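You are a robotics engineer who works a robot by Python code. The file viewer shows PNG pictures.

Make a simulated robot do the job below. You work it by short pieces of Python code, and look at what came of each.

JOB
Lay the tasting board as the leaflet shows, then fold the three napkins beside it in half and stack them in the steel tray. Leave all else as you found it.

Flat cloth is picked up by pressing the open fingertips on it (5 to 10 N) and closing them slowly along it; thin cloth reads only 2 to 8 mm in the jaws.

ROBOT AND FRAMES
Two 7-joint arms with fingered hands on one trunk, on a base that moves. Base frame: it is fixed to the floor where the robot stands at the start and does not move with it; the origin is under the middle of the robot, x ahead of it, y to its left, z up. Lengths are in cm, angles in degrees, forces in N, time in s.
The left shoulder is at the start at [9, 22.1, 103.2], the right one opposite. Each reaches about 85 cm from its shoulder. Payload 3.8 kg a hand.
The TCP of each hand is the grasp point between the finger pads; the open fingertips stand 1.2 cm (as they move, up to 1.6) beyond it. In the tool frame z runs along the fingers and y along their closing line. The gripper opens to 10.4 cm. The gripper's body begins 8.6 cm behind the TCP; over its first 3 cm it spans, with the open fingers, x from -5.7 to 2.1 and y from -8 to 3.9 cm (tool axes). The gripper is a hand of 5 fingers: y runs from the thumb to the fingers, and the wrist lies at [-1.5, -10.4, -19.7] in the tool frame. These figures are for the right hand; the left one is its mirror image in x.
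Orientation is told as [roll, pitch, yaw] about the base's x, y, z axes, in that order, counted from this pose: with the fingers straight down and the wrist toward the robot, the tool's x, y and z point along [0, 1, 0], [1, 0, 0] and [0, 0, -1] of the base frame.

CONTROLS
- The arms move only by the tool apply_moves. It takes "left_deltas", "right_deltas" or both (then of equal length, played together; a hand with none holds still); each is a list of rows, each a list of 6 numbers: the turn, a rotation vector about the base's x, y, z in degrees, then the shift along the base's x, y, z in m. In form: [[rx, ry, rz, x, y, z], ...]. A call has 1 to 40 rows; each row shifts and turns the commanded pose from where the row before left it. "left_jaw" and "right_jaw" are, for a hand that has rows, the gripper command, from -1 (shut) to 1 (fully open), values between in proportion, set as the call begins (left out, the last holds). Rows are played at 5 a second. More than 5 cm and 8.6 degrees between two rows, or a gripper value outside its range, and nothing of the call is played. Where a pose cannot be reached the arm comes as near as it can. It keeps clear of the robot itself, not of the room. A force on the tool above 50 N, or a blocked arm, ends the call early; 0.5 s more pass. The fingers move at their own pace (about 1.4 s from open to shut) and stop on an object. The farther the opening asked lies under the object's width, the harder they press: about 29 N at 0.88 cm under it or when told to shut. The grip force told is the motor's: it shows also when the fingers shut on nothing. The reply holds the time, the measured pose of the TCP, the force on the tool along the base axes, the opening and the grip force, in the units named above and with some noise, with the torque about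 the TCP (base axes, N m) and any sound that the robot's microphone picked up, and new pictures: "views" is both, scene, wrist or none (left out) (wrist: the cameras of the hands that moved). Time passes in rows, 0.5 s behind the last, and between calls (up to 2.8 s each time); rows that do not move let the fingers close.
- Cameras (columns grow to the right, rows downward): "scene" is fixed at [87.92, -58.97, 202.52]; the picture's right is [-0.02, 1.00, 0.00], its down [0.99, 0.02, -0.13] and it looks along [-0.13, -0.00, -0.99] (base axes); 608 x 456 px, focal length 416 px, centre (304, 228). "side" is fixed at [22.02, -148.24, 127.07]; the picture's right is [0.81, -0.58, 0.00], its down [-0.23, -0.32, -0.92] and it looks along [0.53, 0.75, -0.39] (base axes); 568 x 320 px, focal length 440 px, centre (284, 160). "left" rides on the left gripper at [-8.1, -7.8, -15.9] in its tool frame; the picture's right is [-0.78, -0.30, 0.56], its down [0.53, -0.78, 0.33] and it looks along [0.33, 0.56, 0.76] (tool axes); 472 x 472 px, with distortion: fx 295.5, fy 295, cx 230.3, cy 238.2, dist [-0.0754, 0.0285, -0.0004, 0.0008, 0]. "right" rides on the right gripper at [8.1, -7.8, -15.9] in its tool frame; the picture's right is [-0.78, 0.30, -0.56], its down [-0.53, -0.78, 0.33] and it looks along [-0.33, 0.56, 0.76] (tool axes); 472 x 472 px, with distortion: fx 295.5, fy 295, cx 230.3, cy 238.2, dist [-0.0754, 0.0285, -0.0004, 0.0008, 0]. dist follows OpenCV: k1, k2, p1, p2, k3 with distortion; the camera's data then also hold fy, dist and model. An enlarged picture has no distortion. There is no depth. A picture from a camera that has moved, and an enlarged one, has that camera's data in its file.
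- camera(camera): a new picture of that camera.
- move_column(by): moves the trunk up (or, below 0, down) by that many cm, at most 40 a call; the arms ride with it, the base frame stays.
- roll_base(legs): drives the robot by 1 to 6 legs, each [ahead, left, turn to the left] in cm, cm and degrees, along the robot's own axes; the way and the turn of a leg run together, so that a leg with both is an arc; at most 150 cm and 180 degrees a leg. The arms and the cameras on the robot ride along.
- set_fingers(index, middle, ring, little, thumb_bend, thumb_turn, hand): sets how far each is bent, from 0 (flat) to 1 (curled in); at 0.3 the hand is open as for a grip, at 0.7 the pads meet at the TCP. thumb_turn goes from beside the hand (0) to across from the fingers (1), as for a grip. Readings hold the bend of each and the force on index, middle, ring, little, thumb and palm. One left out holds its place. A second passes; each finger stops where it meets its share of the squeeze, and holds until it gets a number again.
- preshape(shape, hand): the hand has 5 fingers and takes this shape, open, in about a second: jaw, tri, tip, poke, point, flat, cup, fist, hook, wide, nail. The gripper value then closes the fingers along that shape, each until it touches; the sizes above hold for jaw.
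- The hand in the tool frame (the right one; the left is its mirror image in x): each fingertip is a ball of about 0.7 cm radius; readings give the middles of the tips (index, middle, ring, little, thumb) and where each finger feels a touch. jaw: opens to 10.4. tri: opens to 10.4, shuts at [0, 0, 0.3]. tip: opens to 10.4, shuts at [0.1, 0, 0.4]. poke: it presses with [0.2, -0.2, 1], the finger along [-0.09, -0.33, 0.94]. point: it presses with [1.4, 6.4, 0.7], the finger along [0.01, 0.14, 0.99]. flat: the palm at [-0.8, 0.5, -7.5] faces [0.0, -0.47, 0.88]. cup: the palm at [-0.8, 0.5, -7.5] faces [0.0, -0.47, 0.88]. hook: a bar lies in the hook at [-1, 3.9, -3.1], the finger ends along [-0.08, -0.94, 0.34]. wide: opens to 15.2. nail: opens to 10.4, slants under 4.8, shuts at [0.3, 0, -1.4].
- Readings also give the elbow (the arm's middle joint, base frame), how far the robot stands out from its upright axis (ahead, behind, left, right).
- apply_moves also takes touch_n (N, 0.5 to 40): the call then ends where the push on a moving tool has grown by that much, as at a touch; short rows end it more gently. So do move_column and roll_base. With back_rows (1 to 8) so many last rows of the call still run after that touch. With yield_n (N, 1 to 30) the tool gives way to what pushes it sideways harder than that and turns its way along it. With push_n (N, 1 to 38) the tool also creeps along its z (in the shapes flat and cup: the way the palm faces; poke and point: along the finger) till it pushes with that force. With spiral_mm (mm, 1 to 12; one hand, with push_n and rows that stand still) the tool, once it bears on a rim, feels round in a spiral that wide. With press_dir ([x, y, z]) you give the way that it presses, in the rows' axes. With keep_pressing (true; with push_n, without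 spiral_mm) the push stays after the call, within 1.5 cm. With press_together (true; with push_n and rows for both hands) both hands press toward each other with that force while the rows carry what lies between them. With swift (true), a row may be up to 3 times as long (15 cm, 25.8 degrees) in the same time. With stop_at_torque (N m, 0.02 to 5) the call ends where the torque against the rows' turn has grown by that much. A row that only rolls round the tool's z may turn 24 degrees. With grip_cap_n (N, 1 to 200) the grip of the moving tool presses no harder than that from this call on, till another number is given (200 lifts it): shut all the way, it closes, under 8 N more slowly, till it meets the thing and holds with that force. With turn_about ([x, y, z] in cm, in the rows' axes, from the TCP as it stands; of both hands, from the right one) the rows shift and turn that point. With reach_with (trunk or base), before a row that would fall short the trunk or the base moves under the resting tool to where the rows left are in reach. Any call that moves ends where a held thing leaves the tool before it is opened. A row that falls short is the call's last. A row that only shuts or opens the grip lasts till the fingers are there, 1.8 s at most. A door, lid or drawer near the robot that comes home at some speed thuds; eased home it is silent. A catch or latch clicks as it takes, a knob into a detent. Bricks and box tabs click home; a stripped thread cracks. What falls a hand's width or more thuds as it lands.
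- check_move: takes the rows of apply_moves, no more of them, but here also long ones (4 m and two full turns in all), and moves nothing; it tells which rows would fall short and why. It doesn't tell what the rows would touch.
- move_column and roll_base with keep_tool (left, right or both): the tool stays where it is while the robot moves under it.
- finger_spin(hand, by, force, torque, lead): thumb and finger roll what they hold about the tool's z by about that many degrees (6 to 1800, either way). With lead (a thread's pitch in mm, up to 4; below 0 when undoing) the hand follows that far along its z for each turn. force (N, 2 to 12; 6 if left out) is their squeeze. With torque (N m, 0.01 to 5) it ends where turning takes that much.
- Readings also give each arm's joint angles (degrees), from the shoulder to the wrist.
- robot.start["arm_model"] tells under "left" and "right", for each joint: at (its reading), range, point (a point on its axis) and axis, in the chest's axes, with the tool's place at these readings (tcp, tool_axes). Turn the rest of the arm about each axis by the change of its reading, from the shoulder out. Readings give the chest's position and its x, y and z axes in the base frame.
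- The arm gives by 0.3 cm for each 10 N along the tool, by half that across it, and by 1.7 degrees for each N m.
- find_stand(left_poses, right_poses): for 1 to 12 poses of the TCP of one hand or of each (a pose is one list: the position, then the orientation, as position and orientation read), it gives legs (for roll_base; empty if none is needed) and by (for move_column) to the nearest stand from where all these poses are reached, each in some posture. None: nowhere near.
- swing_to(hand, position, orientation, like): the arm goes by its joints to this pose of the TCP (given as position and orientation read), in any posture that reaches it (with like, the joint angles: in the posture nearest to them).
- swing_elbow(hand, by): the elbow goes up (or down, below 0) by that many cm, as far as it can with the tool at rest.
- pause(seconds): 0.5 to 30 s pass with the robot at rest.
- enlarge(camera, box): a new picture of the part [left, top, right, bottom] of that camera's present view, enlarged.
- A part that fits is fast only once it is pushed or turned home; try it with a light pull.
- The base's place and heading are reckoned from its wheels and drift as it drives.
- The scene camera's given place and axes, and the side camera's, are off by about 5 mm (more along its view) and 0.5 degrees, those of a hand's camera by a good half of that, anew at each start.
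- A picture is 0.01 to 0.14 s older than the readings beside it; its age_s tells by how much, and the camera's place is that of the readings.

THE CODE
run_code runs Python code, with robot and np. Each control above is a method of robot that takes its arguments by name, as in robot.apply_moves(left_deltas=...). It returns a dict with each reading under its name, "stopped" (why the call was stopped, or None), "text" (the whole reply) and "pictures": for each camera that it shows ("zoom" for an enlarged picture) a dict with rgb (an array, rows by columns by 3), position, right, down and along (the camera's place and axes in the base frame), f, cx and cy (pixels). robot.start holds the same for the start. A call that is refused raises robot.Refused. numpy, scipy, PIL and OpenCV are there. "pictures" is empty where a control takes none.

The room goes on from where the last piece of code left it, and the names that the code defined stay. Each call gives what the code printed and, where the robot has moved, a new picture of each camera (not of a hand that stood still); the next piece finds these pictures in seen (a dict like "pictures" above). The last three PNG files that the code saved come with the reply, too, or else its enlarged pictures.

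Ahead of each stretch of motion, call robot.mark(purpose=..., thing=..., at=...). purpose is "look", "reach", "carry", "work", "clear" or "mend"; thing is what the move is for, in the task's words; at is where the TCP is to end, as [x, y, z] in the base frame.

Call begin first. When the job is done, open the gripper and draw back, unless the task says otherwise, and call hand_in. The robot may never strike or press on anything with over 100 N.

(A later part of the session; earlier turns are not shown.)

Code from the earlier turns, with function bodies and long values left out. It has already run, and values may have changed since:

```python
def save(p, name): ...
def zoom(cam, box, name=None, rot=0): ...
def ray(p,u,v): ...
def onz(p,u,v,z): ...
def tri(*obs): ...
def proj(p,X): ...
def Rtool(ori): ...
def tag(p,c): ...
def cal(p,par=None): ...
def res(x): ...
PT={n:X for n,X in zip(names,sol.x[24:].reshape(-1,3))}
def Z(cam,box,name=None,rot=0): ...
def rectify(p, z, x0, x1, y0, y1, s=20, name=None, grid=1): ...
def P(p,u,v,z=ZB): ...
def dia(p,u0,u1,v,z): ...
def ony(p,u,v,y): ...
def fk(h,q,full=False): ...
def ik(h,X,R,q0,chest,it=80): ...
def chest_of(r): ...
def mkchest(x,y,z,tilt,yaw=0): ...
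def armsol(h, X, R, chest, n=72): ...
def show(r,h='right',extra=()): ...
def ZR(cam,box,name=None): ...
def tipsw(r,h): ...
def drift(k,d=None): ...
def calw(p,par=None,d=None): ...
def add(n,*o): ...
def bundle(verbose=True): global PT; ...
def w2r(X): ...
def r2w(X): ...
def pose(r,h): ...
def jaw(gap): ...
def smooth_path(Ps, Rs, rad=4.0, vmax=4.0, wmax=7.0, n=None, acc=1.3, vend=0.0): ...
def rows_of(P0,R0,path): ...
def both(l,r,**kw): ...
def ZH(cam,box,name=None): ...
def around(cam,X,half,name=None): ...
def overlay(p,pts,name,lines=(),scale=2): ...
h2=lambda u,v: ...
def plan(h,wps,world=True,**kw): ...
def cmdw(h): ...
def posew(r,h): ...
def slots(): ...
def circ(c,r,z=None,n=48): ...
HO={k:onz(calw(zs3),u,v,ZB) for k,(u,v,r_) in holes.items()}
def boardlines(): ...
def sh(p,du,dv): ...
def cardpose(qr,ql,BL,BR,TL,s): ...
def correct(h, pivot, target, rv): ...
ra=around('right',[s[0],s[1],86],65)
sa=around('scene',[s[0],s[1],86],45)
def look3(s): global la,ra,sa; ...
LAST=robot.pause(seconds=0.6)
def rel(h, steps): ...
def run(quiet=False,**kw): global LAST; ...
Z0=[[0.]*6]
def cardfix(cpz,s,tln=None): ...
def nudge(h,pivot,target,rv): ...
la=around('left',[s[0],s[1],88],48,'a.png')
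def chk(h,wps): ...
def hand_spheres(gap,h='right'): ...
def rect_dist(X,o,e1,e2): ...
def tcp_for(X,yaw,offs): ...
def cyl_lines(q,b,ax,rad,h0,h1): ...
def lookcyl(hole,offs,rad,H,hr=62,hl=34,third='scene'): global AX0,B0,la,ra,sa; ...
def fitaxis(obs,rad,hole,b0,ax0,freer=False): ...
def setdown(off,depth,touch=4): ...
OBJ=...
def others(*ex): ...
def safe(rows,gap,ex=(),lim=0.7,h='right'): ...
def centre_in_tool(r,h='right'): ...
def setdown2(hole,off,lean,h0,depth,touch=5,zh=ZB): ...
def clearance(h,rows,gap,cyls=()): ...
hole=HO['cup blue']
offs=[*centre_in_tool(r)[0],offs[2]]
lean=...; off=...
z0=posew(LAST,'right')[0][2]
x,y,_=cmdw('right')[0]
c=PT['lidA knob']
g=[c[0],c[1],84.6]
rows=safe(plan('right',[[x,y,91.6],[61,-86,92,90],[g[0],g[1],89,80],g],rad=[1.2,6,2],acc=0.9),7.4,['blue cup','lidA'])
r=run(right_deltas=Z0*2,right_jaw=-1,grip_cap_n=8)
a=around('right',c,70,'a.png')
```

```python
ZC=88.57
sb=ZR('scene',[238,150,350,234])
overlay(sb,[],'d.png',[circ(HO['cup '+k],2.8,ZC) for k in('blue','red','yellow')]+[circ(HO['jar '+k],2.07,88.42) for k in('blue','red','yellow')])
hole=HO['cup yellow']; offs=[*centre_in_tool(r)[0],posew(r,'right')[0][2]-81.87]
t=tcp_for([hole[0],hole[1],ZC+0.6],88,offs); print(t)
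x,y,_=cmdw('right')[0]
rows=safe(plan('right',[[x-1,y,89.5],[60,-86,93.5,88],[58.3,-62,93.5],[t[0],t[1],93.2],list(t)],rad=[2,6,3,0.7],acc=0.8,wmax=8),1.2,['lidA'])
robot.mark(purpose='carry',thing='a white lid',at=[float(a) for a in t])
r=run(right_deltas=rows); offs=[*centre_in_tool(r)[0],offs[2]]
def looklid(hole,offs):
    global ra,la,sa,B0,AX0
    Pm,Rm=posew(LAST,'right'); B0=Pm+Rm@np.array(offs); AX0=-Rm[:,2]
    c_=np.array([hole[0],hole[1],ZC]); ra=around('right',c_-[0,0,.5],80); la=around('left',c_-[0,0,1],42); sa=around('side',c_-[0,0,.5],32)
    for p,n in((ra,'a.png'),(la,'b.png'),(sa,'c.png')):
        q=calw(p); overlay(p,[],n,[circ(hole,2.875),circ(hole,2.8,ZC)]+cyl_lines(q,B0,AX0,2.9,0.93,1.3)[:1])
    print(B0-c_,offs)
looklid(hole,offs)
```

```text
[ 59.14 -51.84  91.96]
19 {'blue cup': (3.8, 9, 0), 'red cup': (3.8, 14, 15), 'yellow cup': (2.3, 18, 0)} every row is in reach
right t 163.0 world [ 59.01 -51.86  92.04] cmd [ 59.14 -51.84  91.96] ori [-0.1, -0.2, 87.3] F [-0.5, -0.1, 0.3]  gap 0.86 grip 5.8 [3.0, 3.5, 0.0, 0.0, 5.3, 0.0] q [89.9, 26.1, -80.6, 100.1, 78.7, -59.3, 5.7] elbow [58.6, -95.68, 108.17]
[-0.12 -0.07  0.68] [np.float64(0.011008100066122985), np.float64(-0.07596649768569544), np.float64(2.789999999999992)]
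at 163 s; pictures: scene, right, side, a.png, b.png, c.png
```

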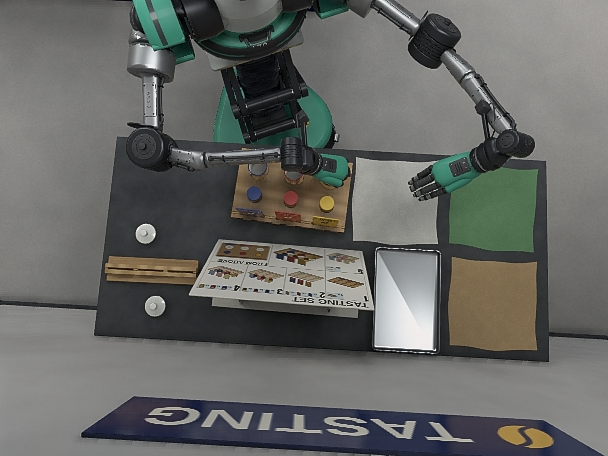

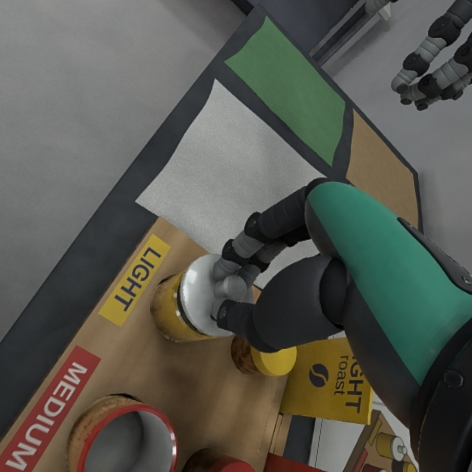

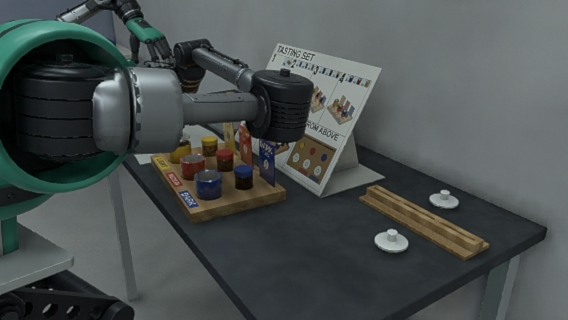

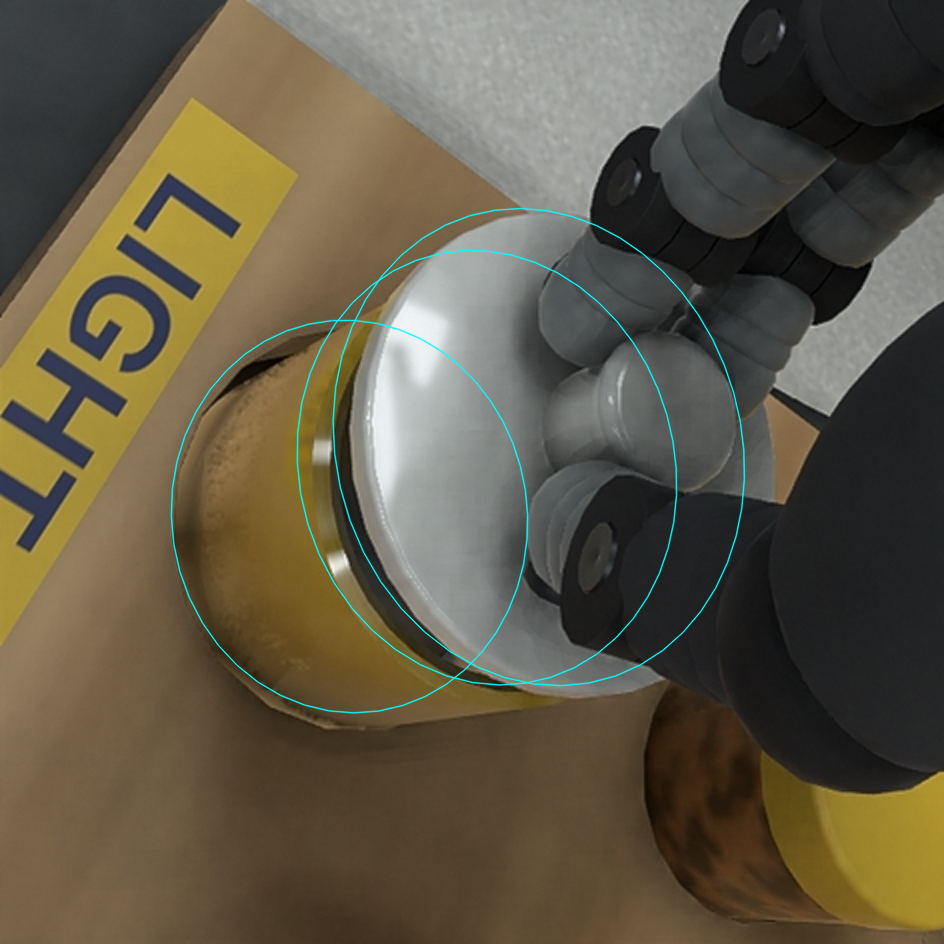

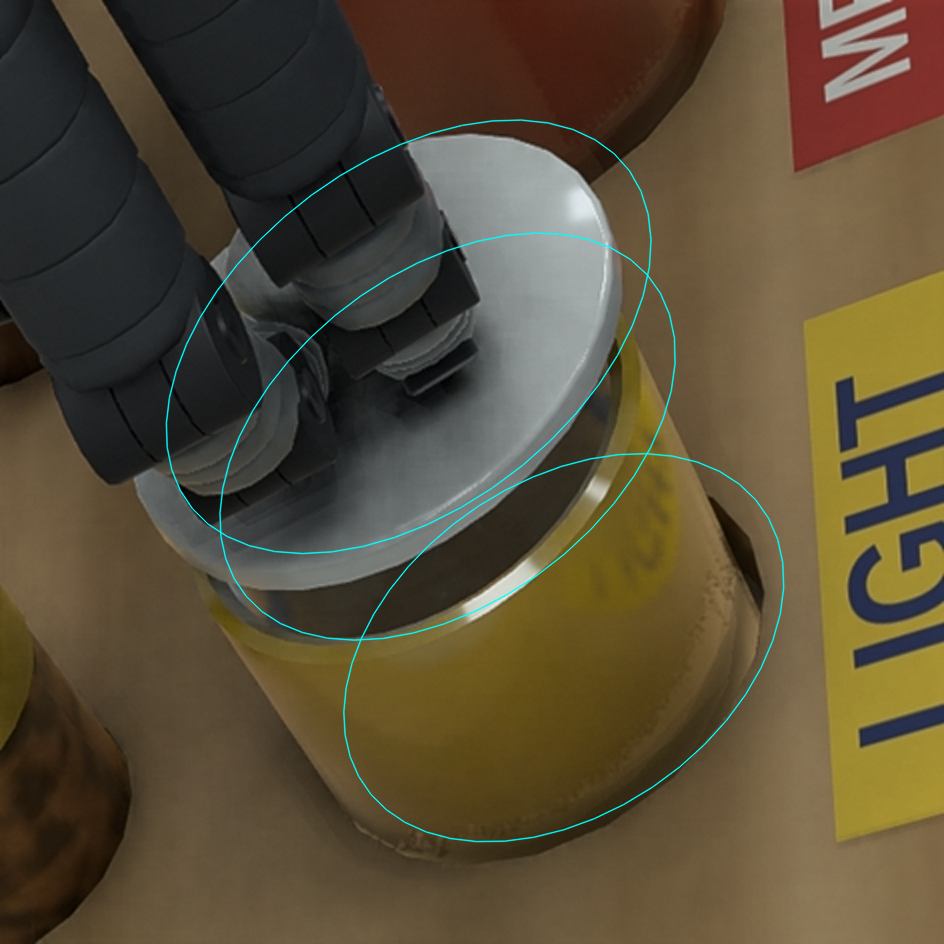

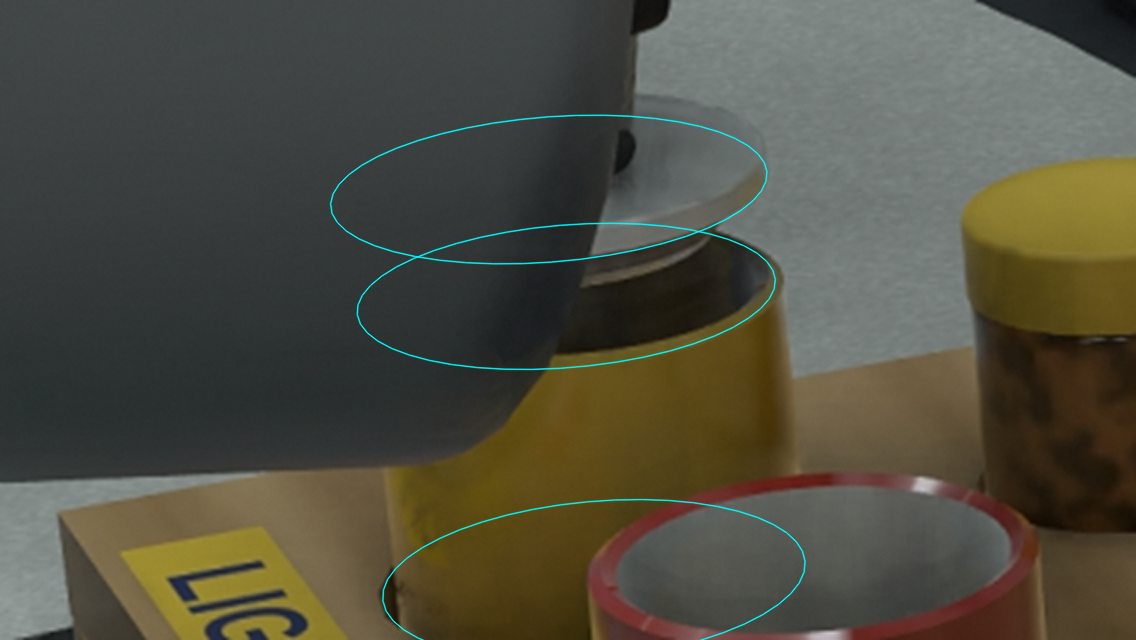

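View /workdir/runs/start0/d.png

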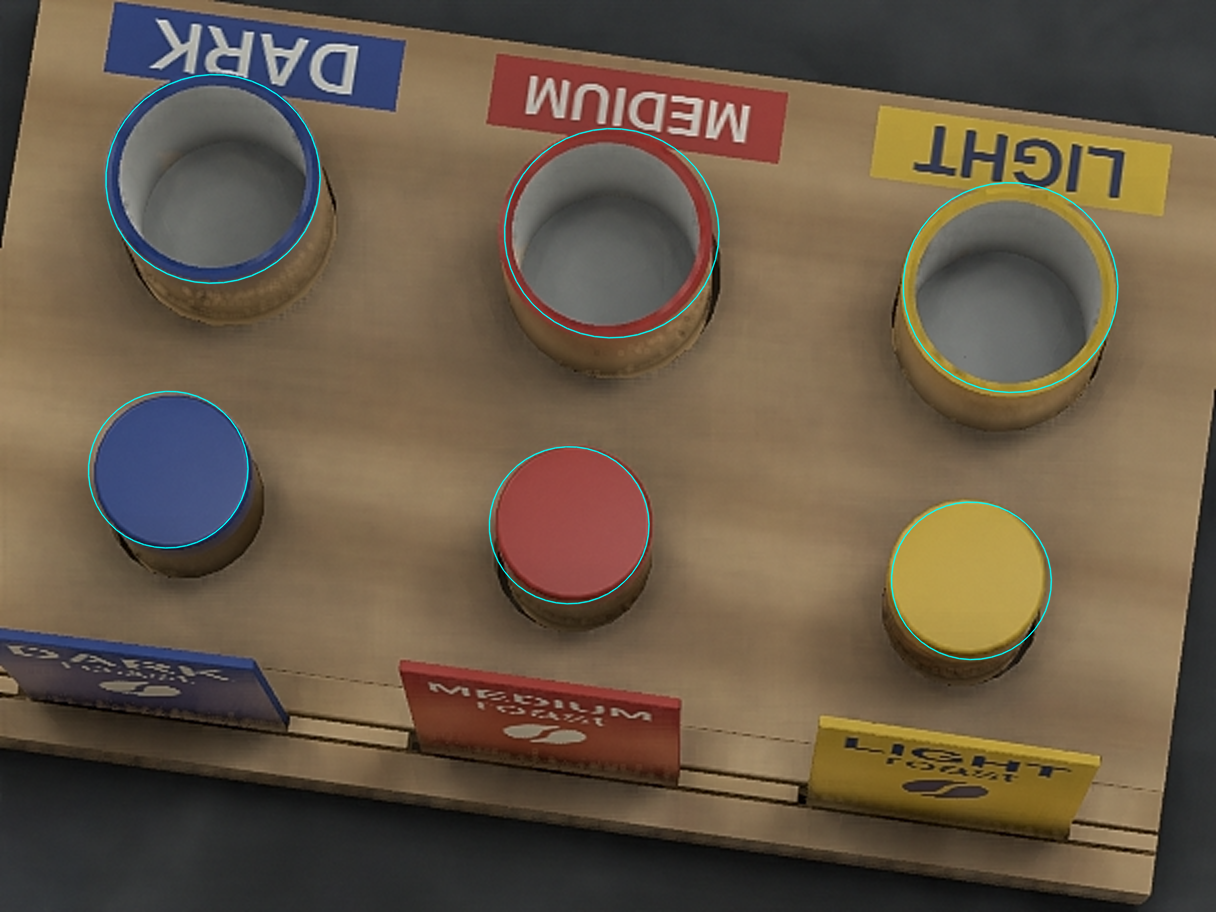

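```python
z0=posew(LAST,'right')[0][2]
r=setdown([-0.16,0.02],1.5,3); print('sank',z0-posew(LAST,'right')[0][2])
looklid(hole,offs)
```

```text
right t 165.0 world [ 59.24 -51.85  90.44] cmd [ 59.3  -51.86  90.44] ori [-0.3, -0.4, 87.4] F [-0.3, 0.1, 0.0]  gap 1.06 grip 6.4 [3.4, 4.3, 0.1, 0.0, 5.9, 0.0] q [88.3, 26.2, -81.3, 99.7, 77.3, -58.0, 5.2] elbow [58.51, -95.56, 107.64]
STOP stopped in row 8 (right hand): the force on the tool changed by as much as was asked; the commanded pose now lies on the row's line, as far along as the tool got
sank 1.6000000000000085
[ 0.12 -0.05 -0.92] [np.float64(0.011008100066122985), np.float64(-0.07596649768569544), np.float64(2.789999999999992)]
at 165 s; pictures: scene, right, side, a.png, b.png, c.png
```

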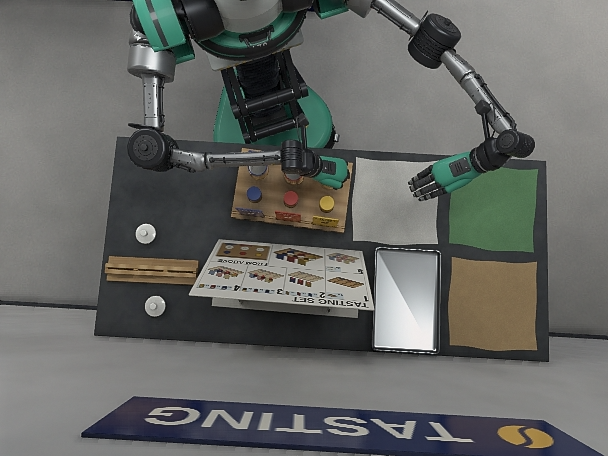

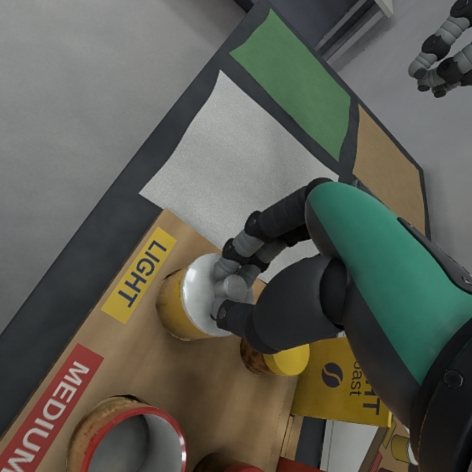

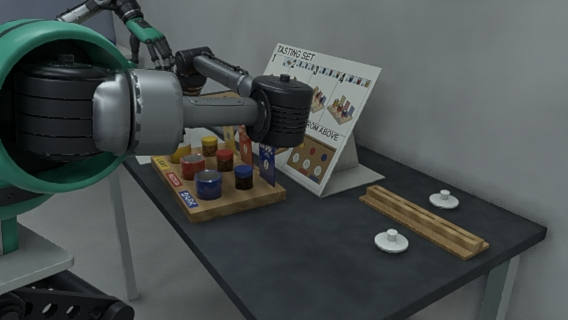

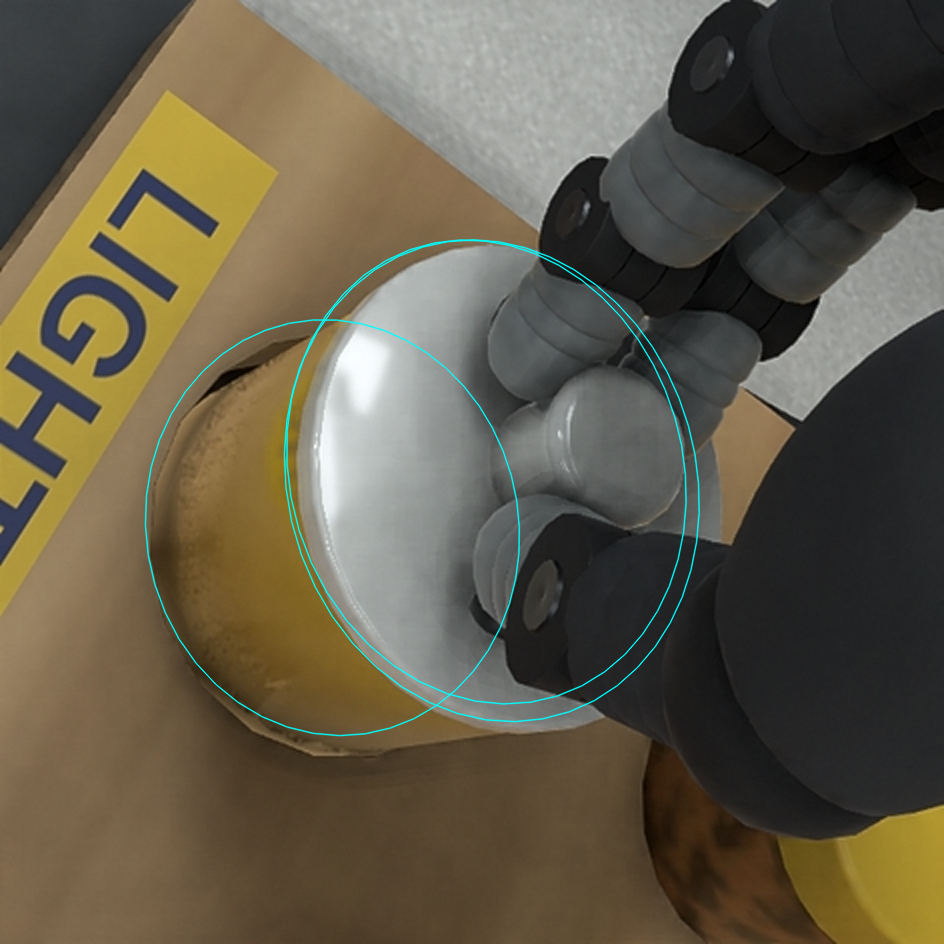

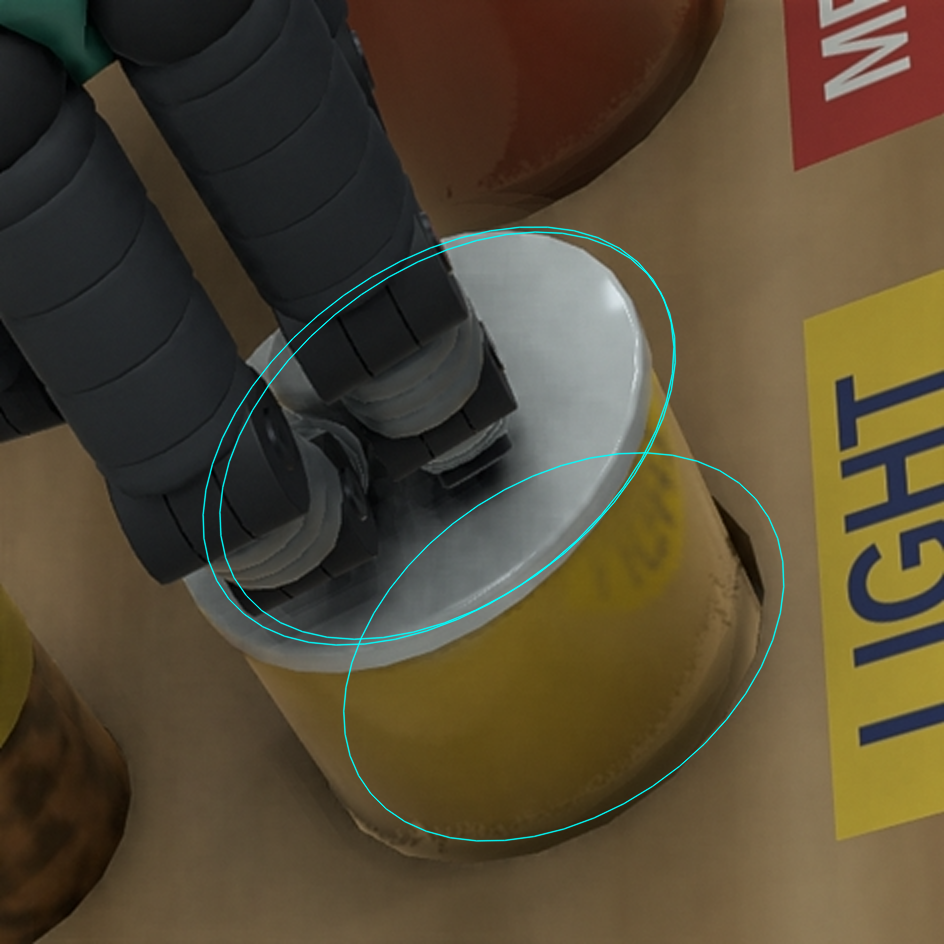

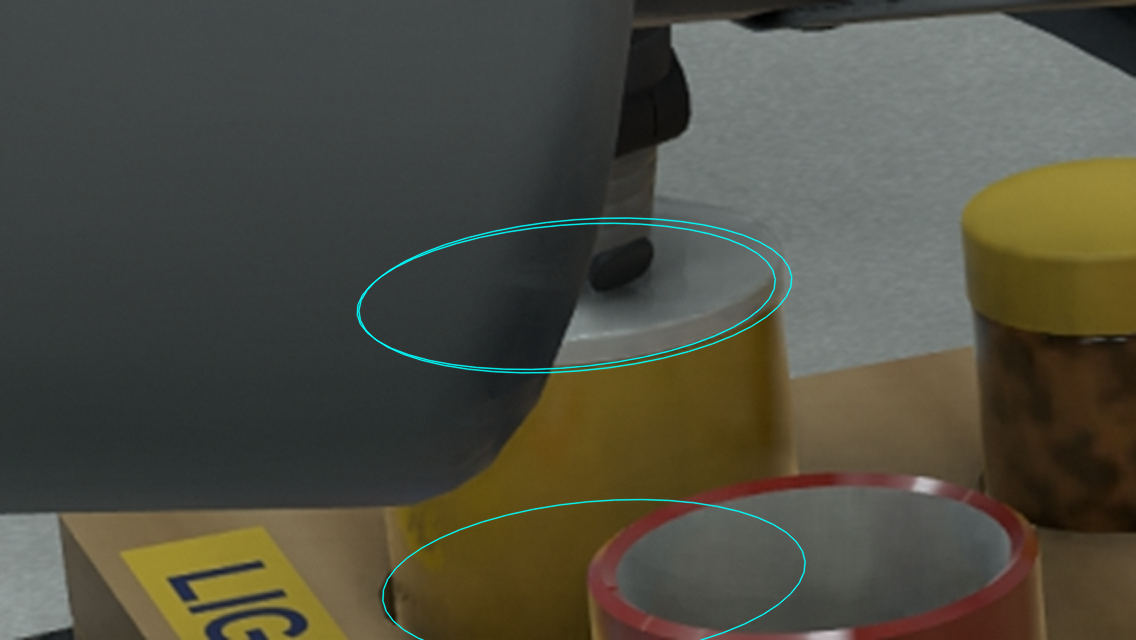

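```python
OBJ['lidA']=(HO['cup yellow'],2.9,90.65)
x,y,_=cmdw('right')[0]
c=PT['lidB knob']; g=[c[0],c[1],84.6]
rows=safe(plan('right',[[x,y,93.8],[59,-80,94,85],[g[0],g[1],89,70],g],rad=[1.0,7,2],acc=0.9),3.8,['lidA','lidB'])
robot.mark(purpose='clear',thing='a white lid',at=[x,y,93.5])
r=run(right_deltas=Z0,right_jaw=jaw(3.8))
robot.mark(purpose='reach',thing='a white lid',at=g)
r=run(right_deltas=rows); assert not r['stopped'] and np.linalg.norm(posew(r,'right')[0]-g)<0.45
r=run(right_deltas=Z0*2,right_jaw=-1,grip_cap_n=8); print(r['right_fingertips'],centre_in_tool(r))
assert r['right_finger forces'][4]>3 and r['right_finger_gap']>0.5
hole=HO['cup red']+[0.03,-0.13,0]; offs=[*centre_in_tool(r)[0],posew(r,'right')[0][2]-81.87]
t=tcp_for([hole[0],hole[1],ZC+0.5],88,offs); print(t)
x,y,_=cmdw('right')[0]
rows=safe(plan('right',[[x-1,y,89.5],[60,-86,93.5,88],[t[0],t[1],93.2],list(t)],rad=[2,6,0.9],acc=0.8,wmax=8),1.2,['lidB'])
robot.mark(purpose='carry',thing='a white lid',at=[float(a) for a in t])
r=run(right_deltas=rows); offs=[*centre_in_tool(r)[0],offs[2]]
looklid(hole,offs)
```

```text
21 {'yellow cup': (1.4, 0, 0)} every row is in reach
right t 166.7 world [ 59.24 -51.86  90.43] cmd [ 59.3  -51.86  90.44] ori [-0.3, -0.4, 87.4] F [-0.1, -0.2, 0.2] [-0.15, 0.12, 0.08] gap 3.68 grip 0.0 [0.1, 0.0, 0.1, 0.0, 0.1, 0.0] q [88.3, 26.2, -81.3, 99.7, 77.3, -58.0, 5.2] elbow [58.51, -95.56, 107.64]
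right t 171.3 world [  76.04 -105.35   84.54] cmd [  76.04 -105.22   84.6 ] ori [-0.2, -0.3, 69.7] F [0.4, -0.2, -0.9]  gap 3.68 grip 0.0 [0.1, 0.1, 0.0, 0.1, 0.0, 0.0] q [68.7, 90.2, -72.9, 86.0, 126.7, -57.9, -69.0] elbow [42.03, -121.55, 111.76]
right t 173.0 world [  76.03 -105.35   84.56] cmd [  76.04 -105.22   84.6 ] ori [-0.2, -0.4, 69.6] F [-0.7, 0.1, 0.7] [0.04, -0.04, 0.51] gap 1.02 grip 4.8 [1.9, 2.4, 0.0, 0.0, 3.7, 0.1] q [68.7, 90.3, -72.9, 86.1, 126.6, -57.8, -69.0] elbow [42.03, -121.55, 111.76]
[[0.86, 0.96, 0.42], [-0.77, 1.07, 0.35], [-2.48, -0.69, -5.52], [-3.54, -0.82, -6.33], [0.01, -1.57, 0.3]] (array([-0.  , -0.15]), np.float64(1.4230509972219558))
[ 57.95 -62.27  91.76]
19 {'blue cup': (3.6, 13, 0), 'red cup': (2.1, 18, 0)} every row is in reach
right t 177.2 world [ 57.93 -62.25  91.77] cmd [ 57.95 -62.27  91.76] ori [-0.3, -0.1, 87.3] F [-0.2, -0.4, -0.9]  gap 1.0 grip 8.4 [4.3, 4.6, 0.1, 0.1, 6.9, 0.0] q [80.2, 45.3, -71.3, 119.3, 78.1, -63.6, 3.3] elbow [56.06, -105.31, 105.92]
[0.02 0.08 0.51] [np.float64(-0.024077325284815536), np.float64(-0.08475684407413707), np.float64(2.6899999999999977)]
at 177 s; pictures: scene, right, side, a.png, b.png, c.png
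```

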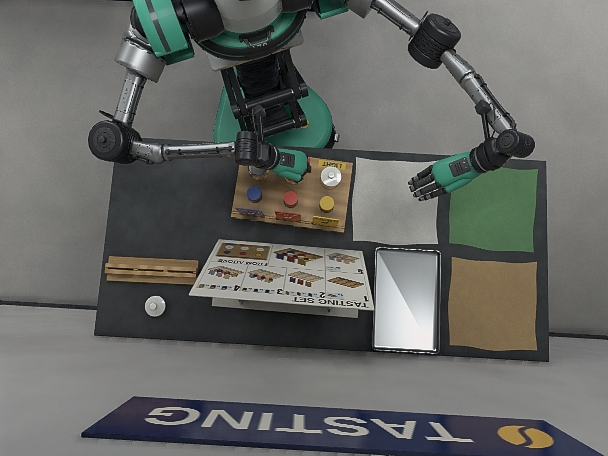

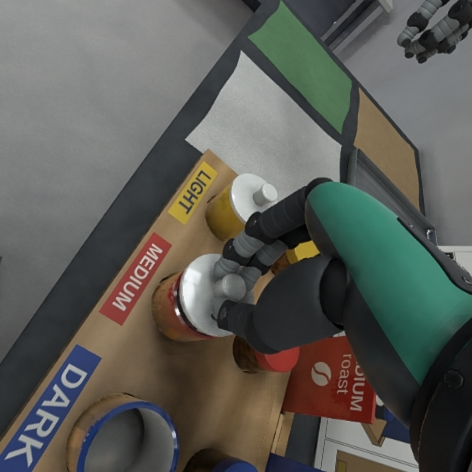

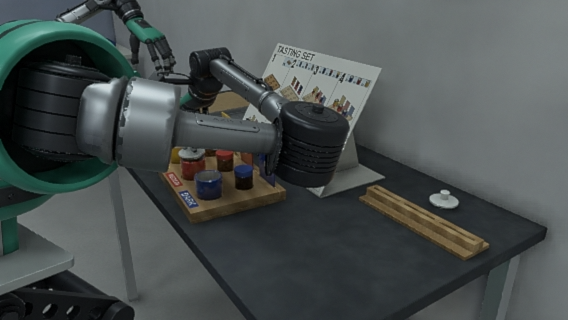

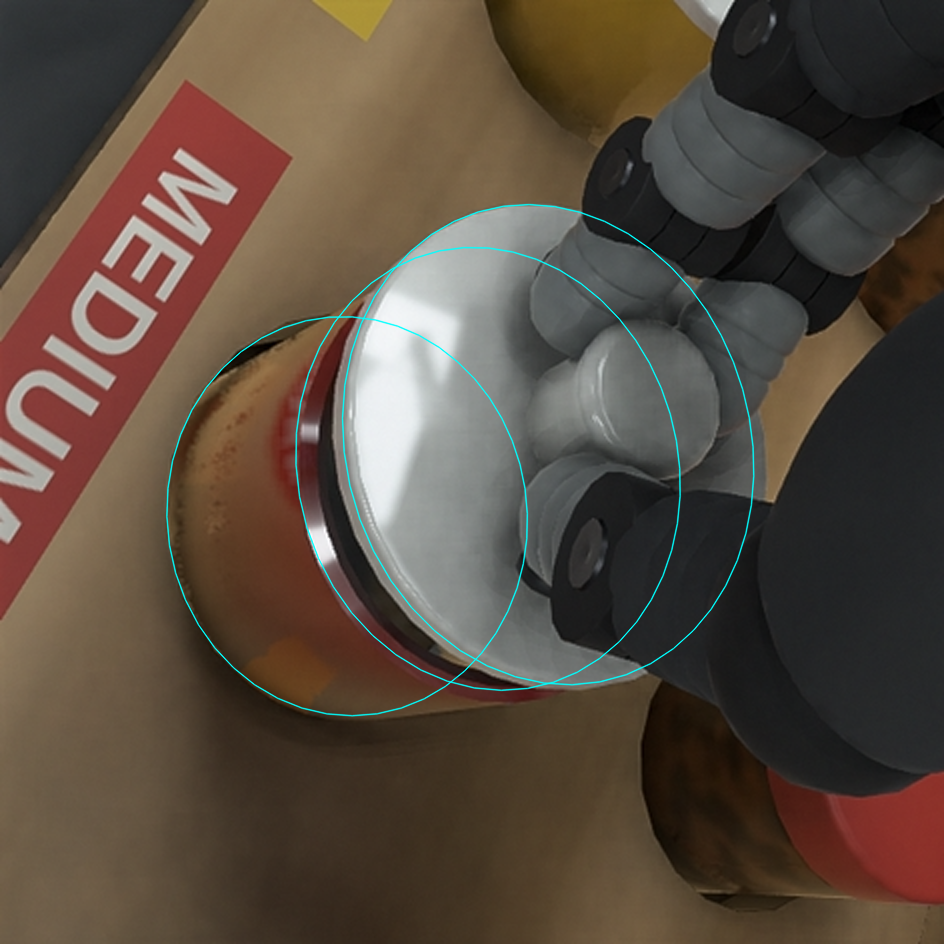

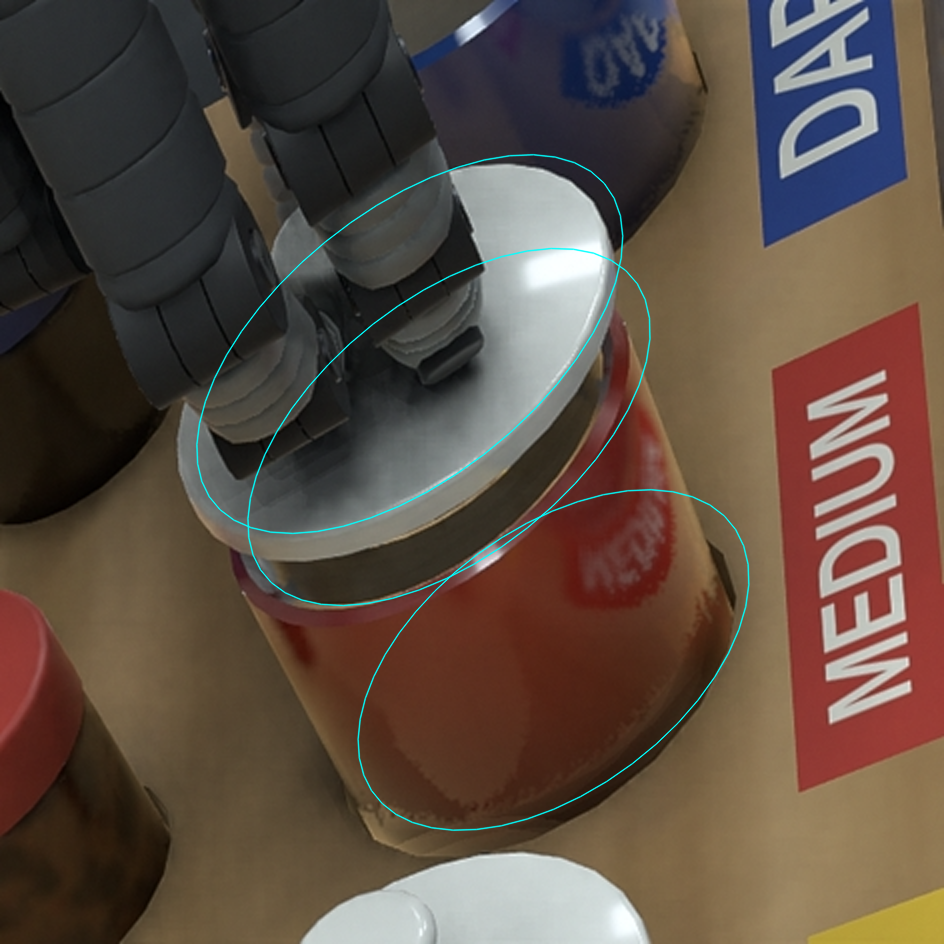

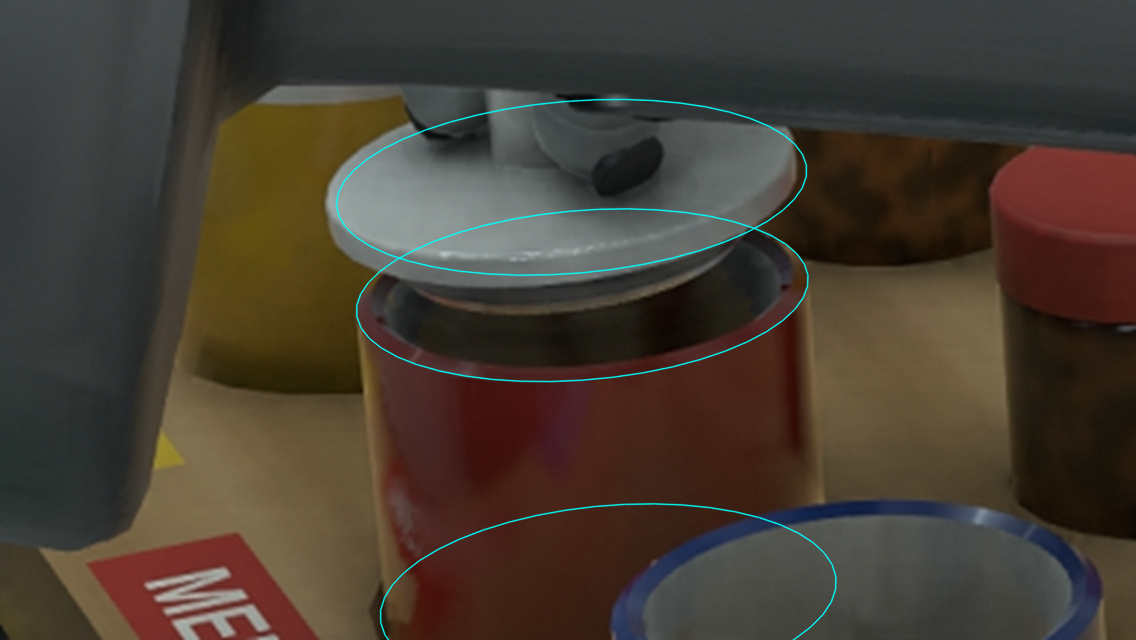

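```python
z0=posew(LAST,'right')[0][2]
r=setdown([-0.07,0.11],1.35,3); print('sank',z0-posew(LAST,'right')[0][2])
a=around('side',[hole[0],hole[1],ZC],32,'a.png'); a=around('left',[hole[0],hole[1],ZC],42,'b.png')
```

```text
right t 179.1 world [ 57.9  -62.36  90.56] cmd [ 58.02 -62.38  90.56] ori [-0.2, -0.2, 87.3] F [-0.8, 0.4, 0.8]  gap 0.97 grip 7.8 [5.1, 4.5, 0.1, 0.0, 7.1, 0.0] q [78.8, 45.6, -71.9, 119.2, 76.8, -62.3, 2.8] elbow [55.88, -105.72, 105.49]
STOP stopped in row 7 (right hand): the force on the tool changed by as much as was asked; the commanded pose now lies on the row's line, as far along as the tool got
sank 1.2099999999999937
at 179 s; pictures: scene, right, side, a.png, b.png
```

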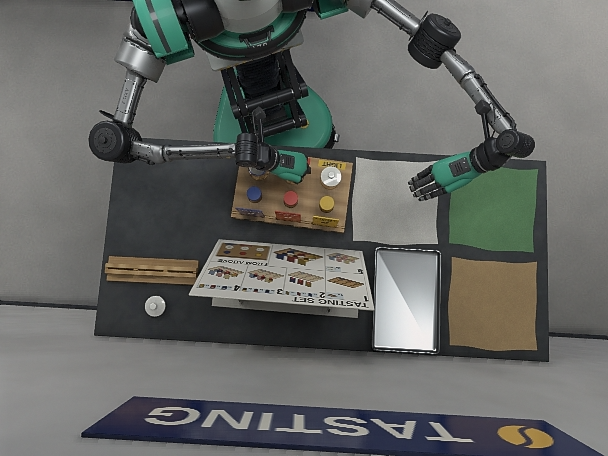

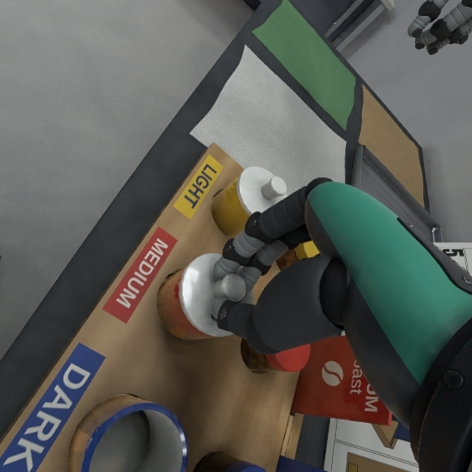

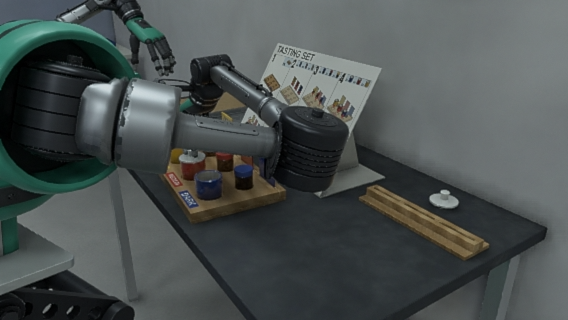

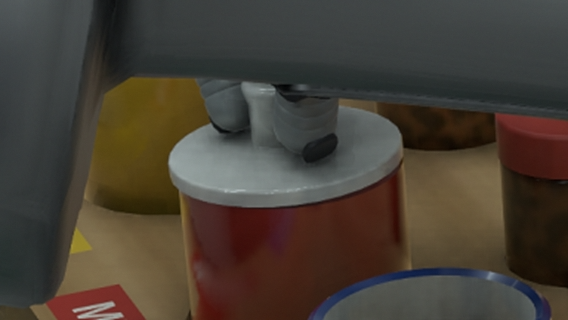

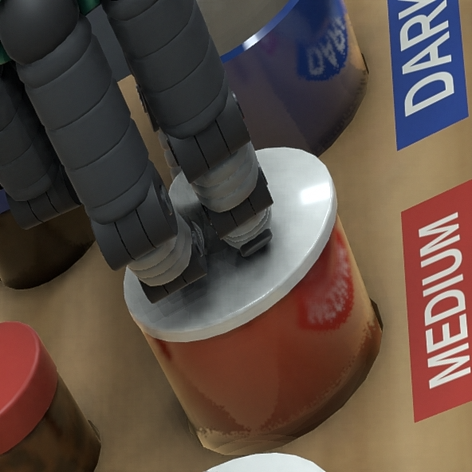

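```python
OBJ['lidB']=(HO['cup red'],2.9,90.65)
x,y,_=cmdw('right')[0]
c=PT['lidC knob']; g=[c[0],c[1],84.65]
rows=safe(plan('right',[[x,y,93.8],[60,-84,94,85],[78,-100,92,50],[g[0],g[1],89,20],g],rad=[1.0,7,7,2],acc=0.9),3.8,['lidC','lidB'])
robot.mark(purpose='clear',thing='a white lid',at=[x,y,93.5])
r=run(right_deltas=Z0,right_jaw=jaw(3.8))
robot.mark(purpose='reach',thing='a white lid',at=g)
r=run(right_deltas=rows); assert not r['stopped'] and np.linalg.norm(posew(r,'right')[0]-g)<0.5
r=run(right_deltas=Z0*2,right_jaw=-1,grip_cap_n=8); print(r['right_fingertips'],centre_in_tool(r))
assert r['right_finger forces'][4]>2.5 and r['right_finger_gap']>0.5
hole=HO['cup blue'].copy(); offs=[*centre_in_tool(r)[0],posew(r,'right')[0][2]-81.87]
t=tcp_for([hole[0],hole[1],ZC+0.5],92,offs); print(t)
x,y,_=cmdw('right')[0]
rows=safe(plan('right',[[x,y,89.8],[72,-98,92,65],[58,-84,93.5,92],[t[0],t[1],93.2],list(t)],rad=[2,7,5,0.9],acc=0.8,wmax=8),1.2,['lidC'])
robot.mark(purpose='carry',thing='a white lid',at=[float(a) for a in t])
r=run(right_deltas=rows); offs=[*centre_in_tool(r)[0],offs[2]]
looklid(hole,offs)
```

```text
23 {'red cup': (1.5, 0, 0), 'lidA': (3.5, 0, 5), 'wall': (3.8, 22, 6)} every row is in reach
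right t 180.8 world [ 57.94 -62.33  90.36] cmd [ 58.02 -62.38  90.56] ori [-0.3, -0.2, 87.3] F [-0.3, 0.8, -0.1] [-0.05, 0.03, -0.12] gap 3.71 grip 0.2 [0.0, 0.1, 0.0, 0.0, 0.0, 0.1] q [78.7, 45.8, -71.9, 119.3, 76.8, -62.3, 2.7] elbow [55.84, -105.64, 105.34]
right t 185.8 world [  96.3  -101.03   84.35] cmd [  96.7  -101.04   84.65] ori [-0.4, -0.3, 19.5] F [-0.4, 0.6, 0.3]  gap 3.72 grip 0.1 [0.0, 0.1, 0.0, 0.1, 0.0, 0.0] q [76.3, 54.6, -62.1, 48.9, 80.8, -50.8, -11.2] elbow [54.0, -109.8, 106.23]
Traceback (most recent call last):
  File "code73", line 9, in <module>
    r=run(right_deltas=rows); assert not r['stopped'] and np.linalg.norm(posew(r,'right')[0]-g)<0.5
                                     ^^^^^^^^^^^^^^^^^^^^^^^^^^^^^^^^^^^^^^^^^^^^^^^^^^^^^^^^^^^^^^
AssertionError
at 186 s; pictures: scene, right, side
```

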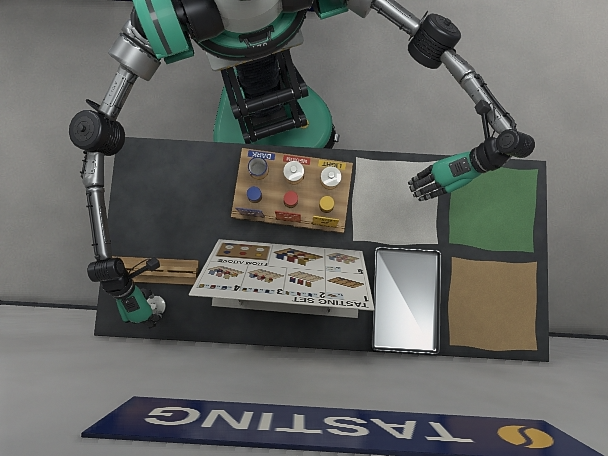

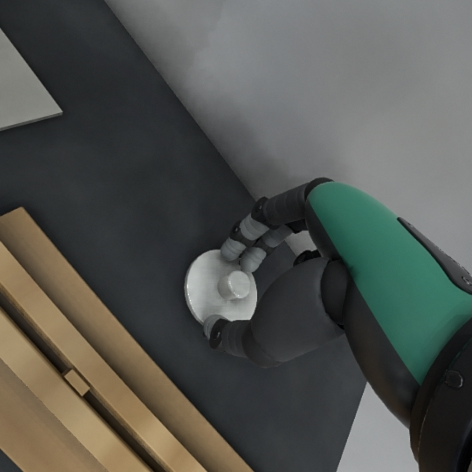

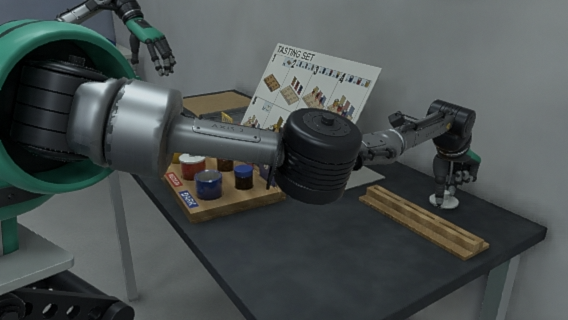

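```python
r=run(right_deltas=rel('right',[[.3,0,.2]])+Z0*7,right_jaw=-1,grip_cap_n=8); print(r['right_fingertips'],centre_in_tool(r))
assert r['right_finger forces'][4]>2.5 and r['right_finger_gap']>0.5
hole=HO['cup blue'].copy(); offs=[*centre_in_tool(r)[0],posew(r,'right')[0][2]-81.87]
t=tcp_for([hole[0],hole[1],ZC+0.5],92,offs); print(t)
x,y,_=cmdw('right')[0]
rows=safe(plan('right',[[x,y,89.8],[72,-98,92,65],[58,-84,93.5,92],[t[0],t[1],93.2],list(t)],rad=[2,7,5,0.9],acc=0.8,wmax=8),1.2,['lidC'])
robot.mark(purpose='carry',thing='a white lid',at=[float(a) for a in t])
r=run(right_deltas=rows); offs=[*centre_in_tool(r)[0],offs[2]]
looklid(hole,offs)
```

```text
right t 187.9 world [  96.77 -101.04   84.64] cmd [  97.   -101.04   84.85] ori [-0.4, -0.3, 19.5] F [-0.2, 0.4, 0.7] [0.11, 0.29, 0.0] gap 0.96 grip 6.6 [3.3, 2.3, 0.1, 0.0, 5.9, 0.0] q [77.1, 53.6, -61.9, 47.1, 80.9, -51.2, -12.2] elbow [54.59, -109.63, 106.21]
[[0.9, 0.75, 0.38], [-0.89, 1.09, 0.44], [-2.42, -0.64, -6.13], [-3.6, -0.87, -6.72], [0.05, -1.44, 0.28]] (array([-0.08, -0.09]), np.float64(1.3722856180284906))
[ 56.62 -72.66  91.84]
21 {'blue cup': (2.1, 20, 0), 'wall': (3.6, 0, 11)} every row is in reach
right t 192.5 world [ 56.67 -72.79  91.72] cmd [ 56.62 -72.66  91.84] ori [-0.1, -0.1, 91.4] F [-0.3, -0.6, -0.3]  gap 0.81 grip 7.7 [5.7, 3.9, 0.0, 0.1, 7.8, 0.1] q [72.9, 67.7, -64.2, 131.5, 90.6, -60.7, -12.3] elbow [50.09, -114.92, 107.82]
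[ 0.06 -0.13  0.38] [np.float64(-0.08915684869869989), np.float64(-0.08457799512160465), np.float64(2.769999999999996)]
at 193 s; pictures: scene, right, side, a.png, b.png, c.png
```

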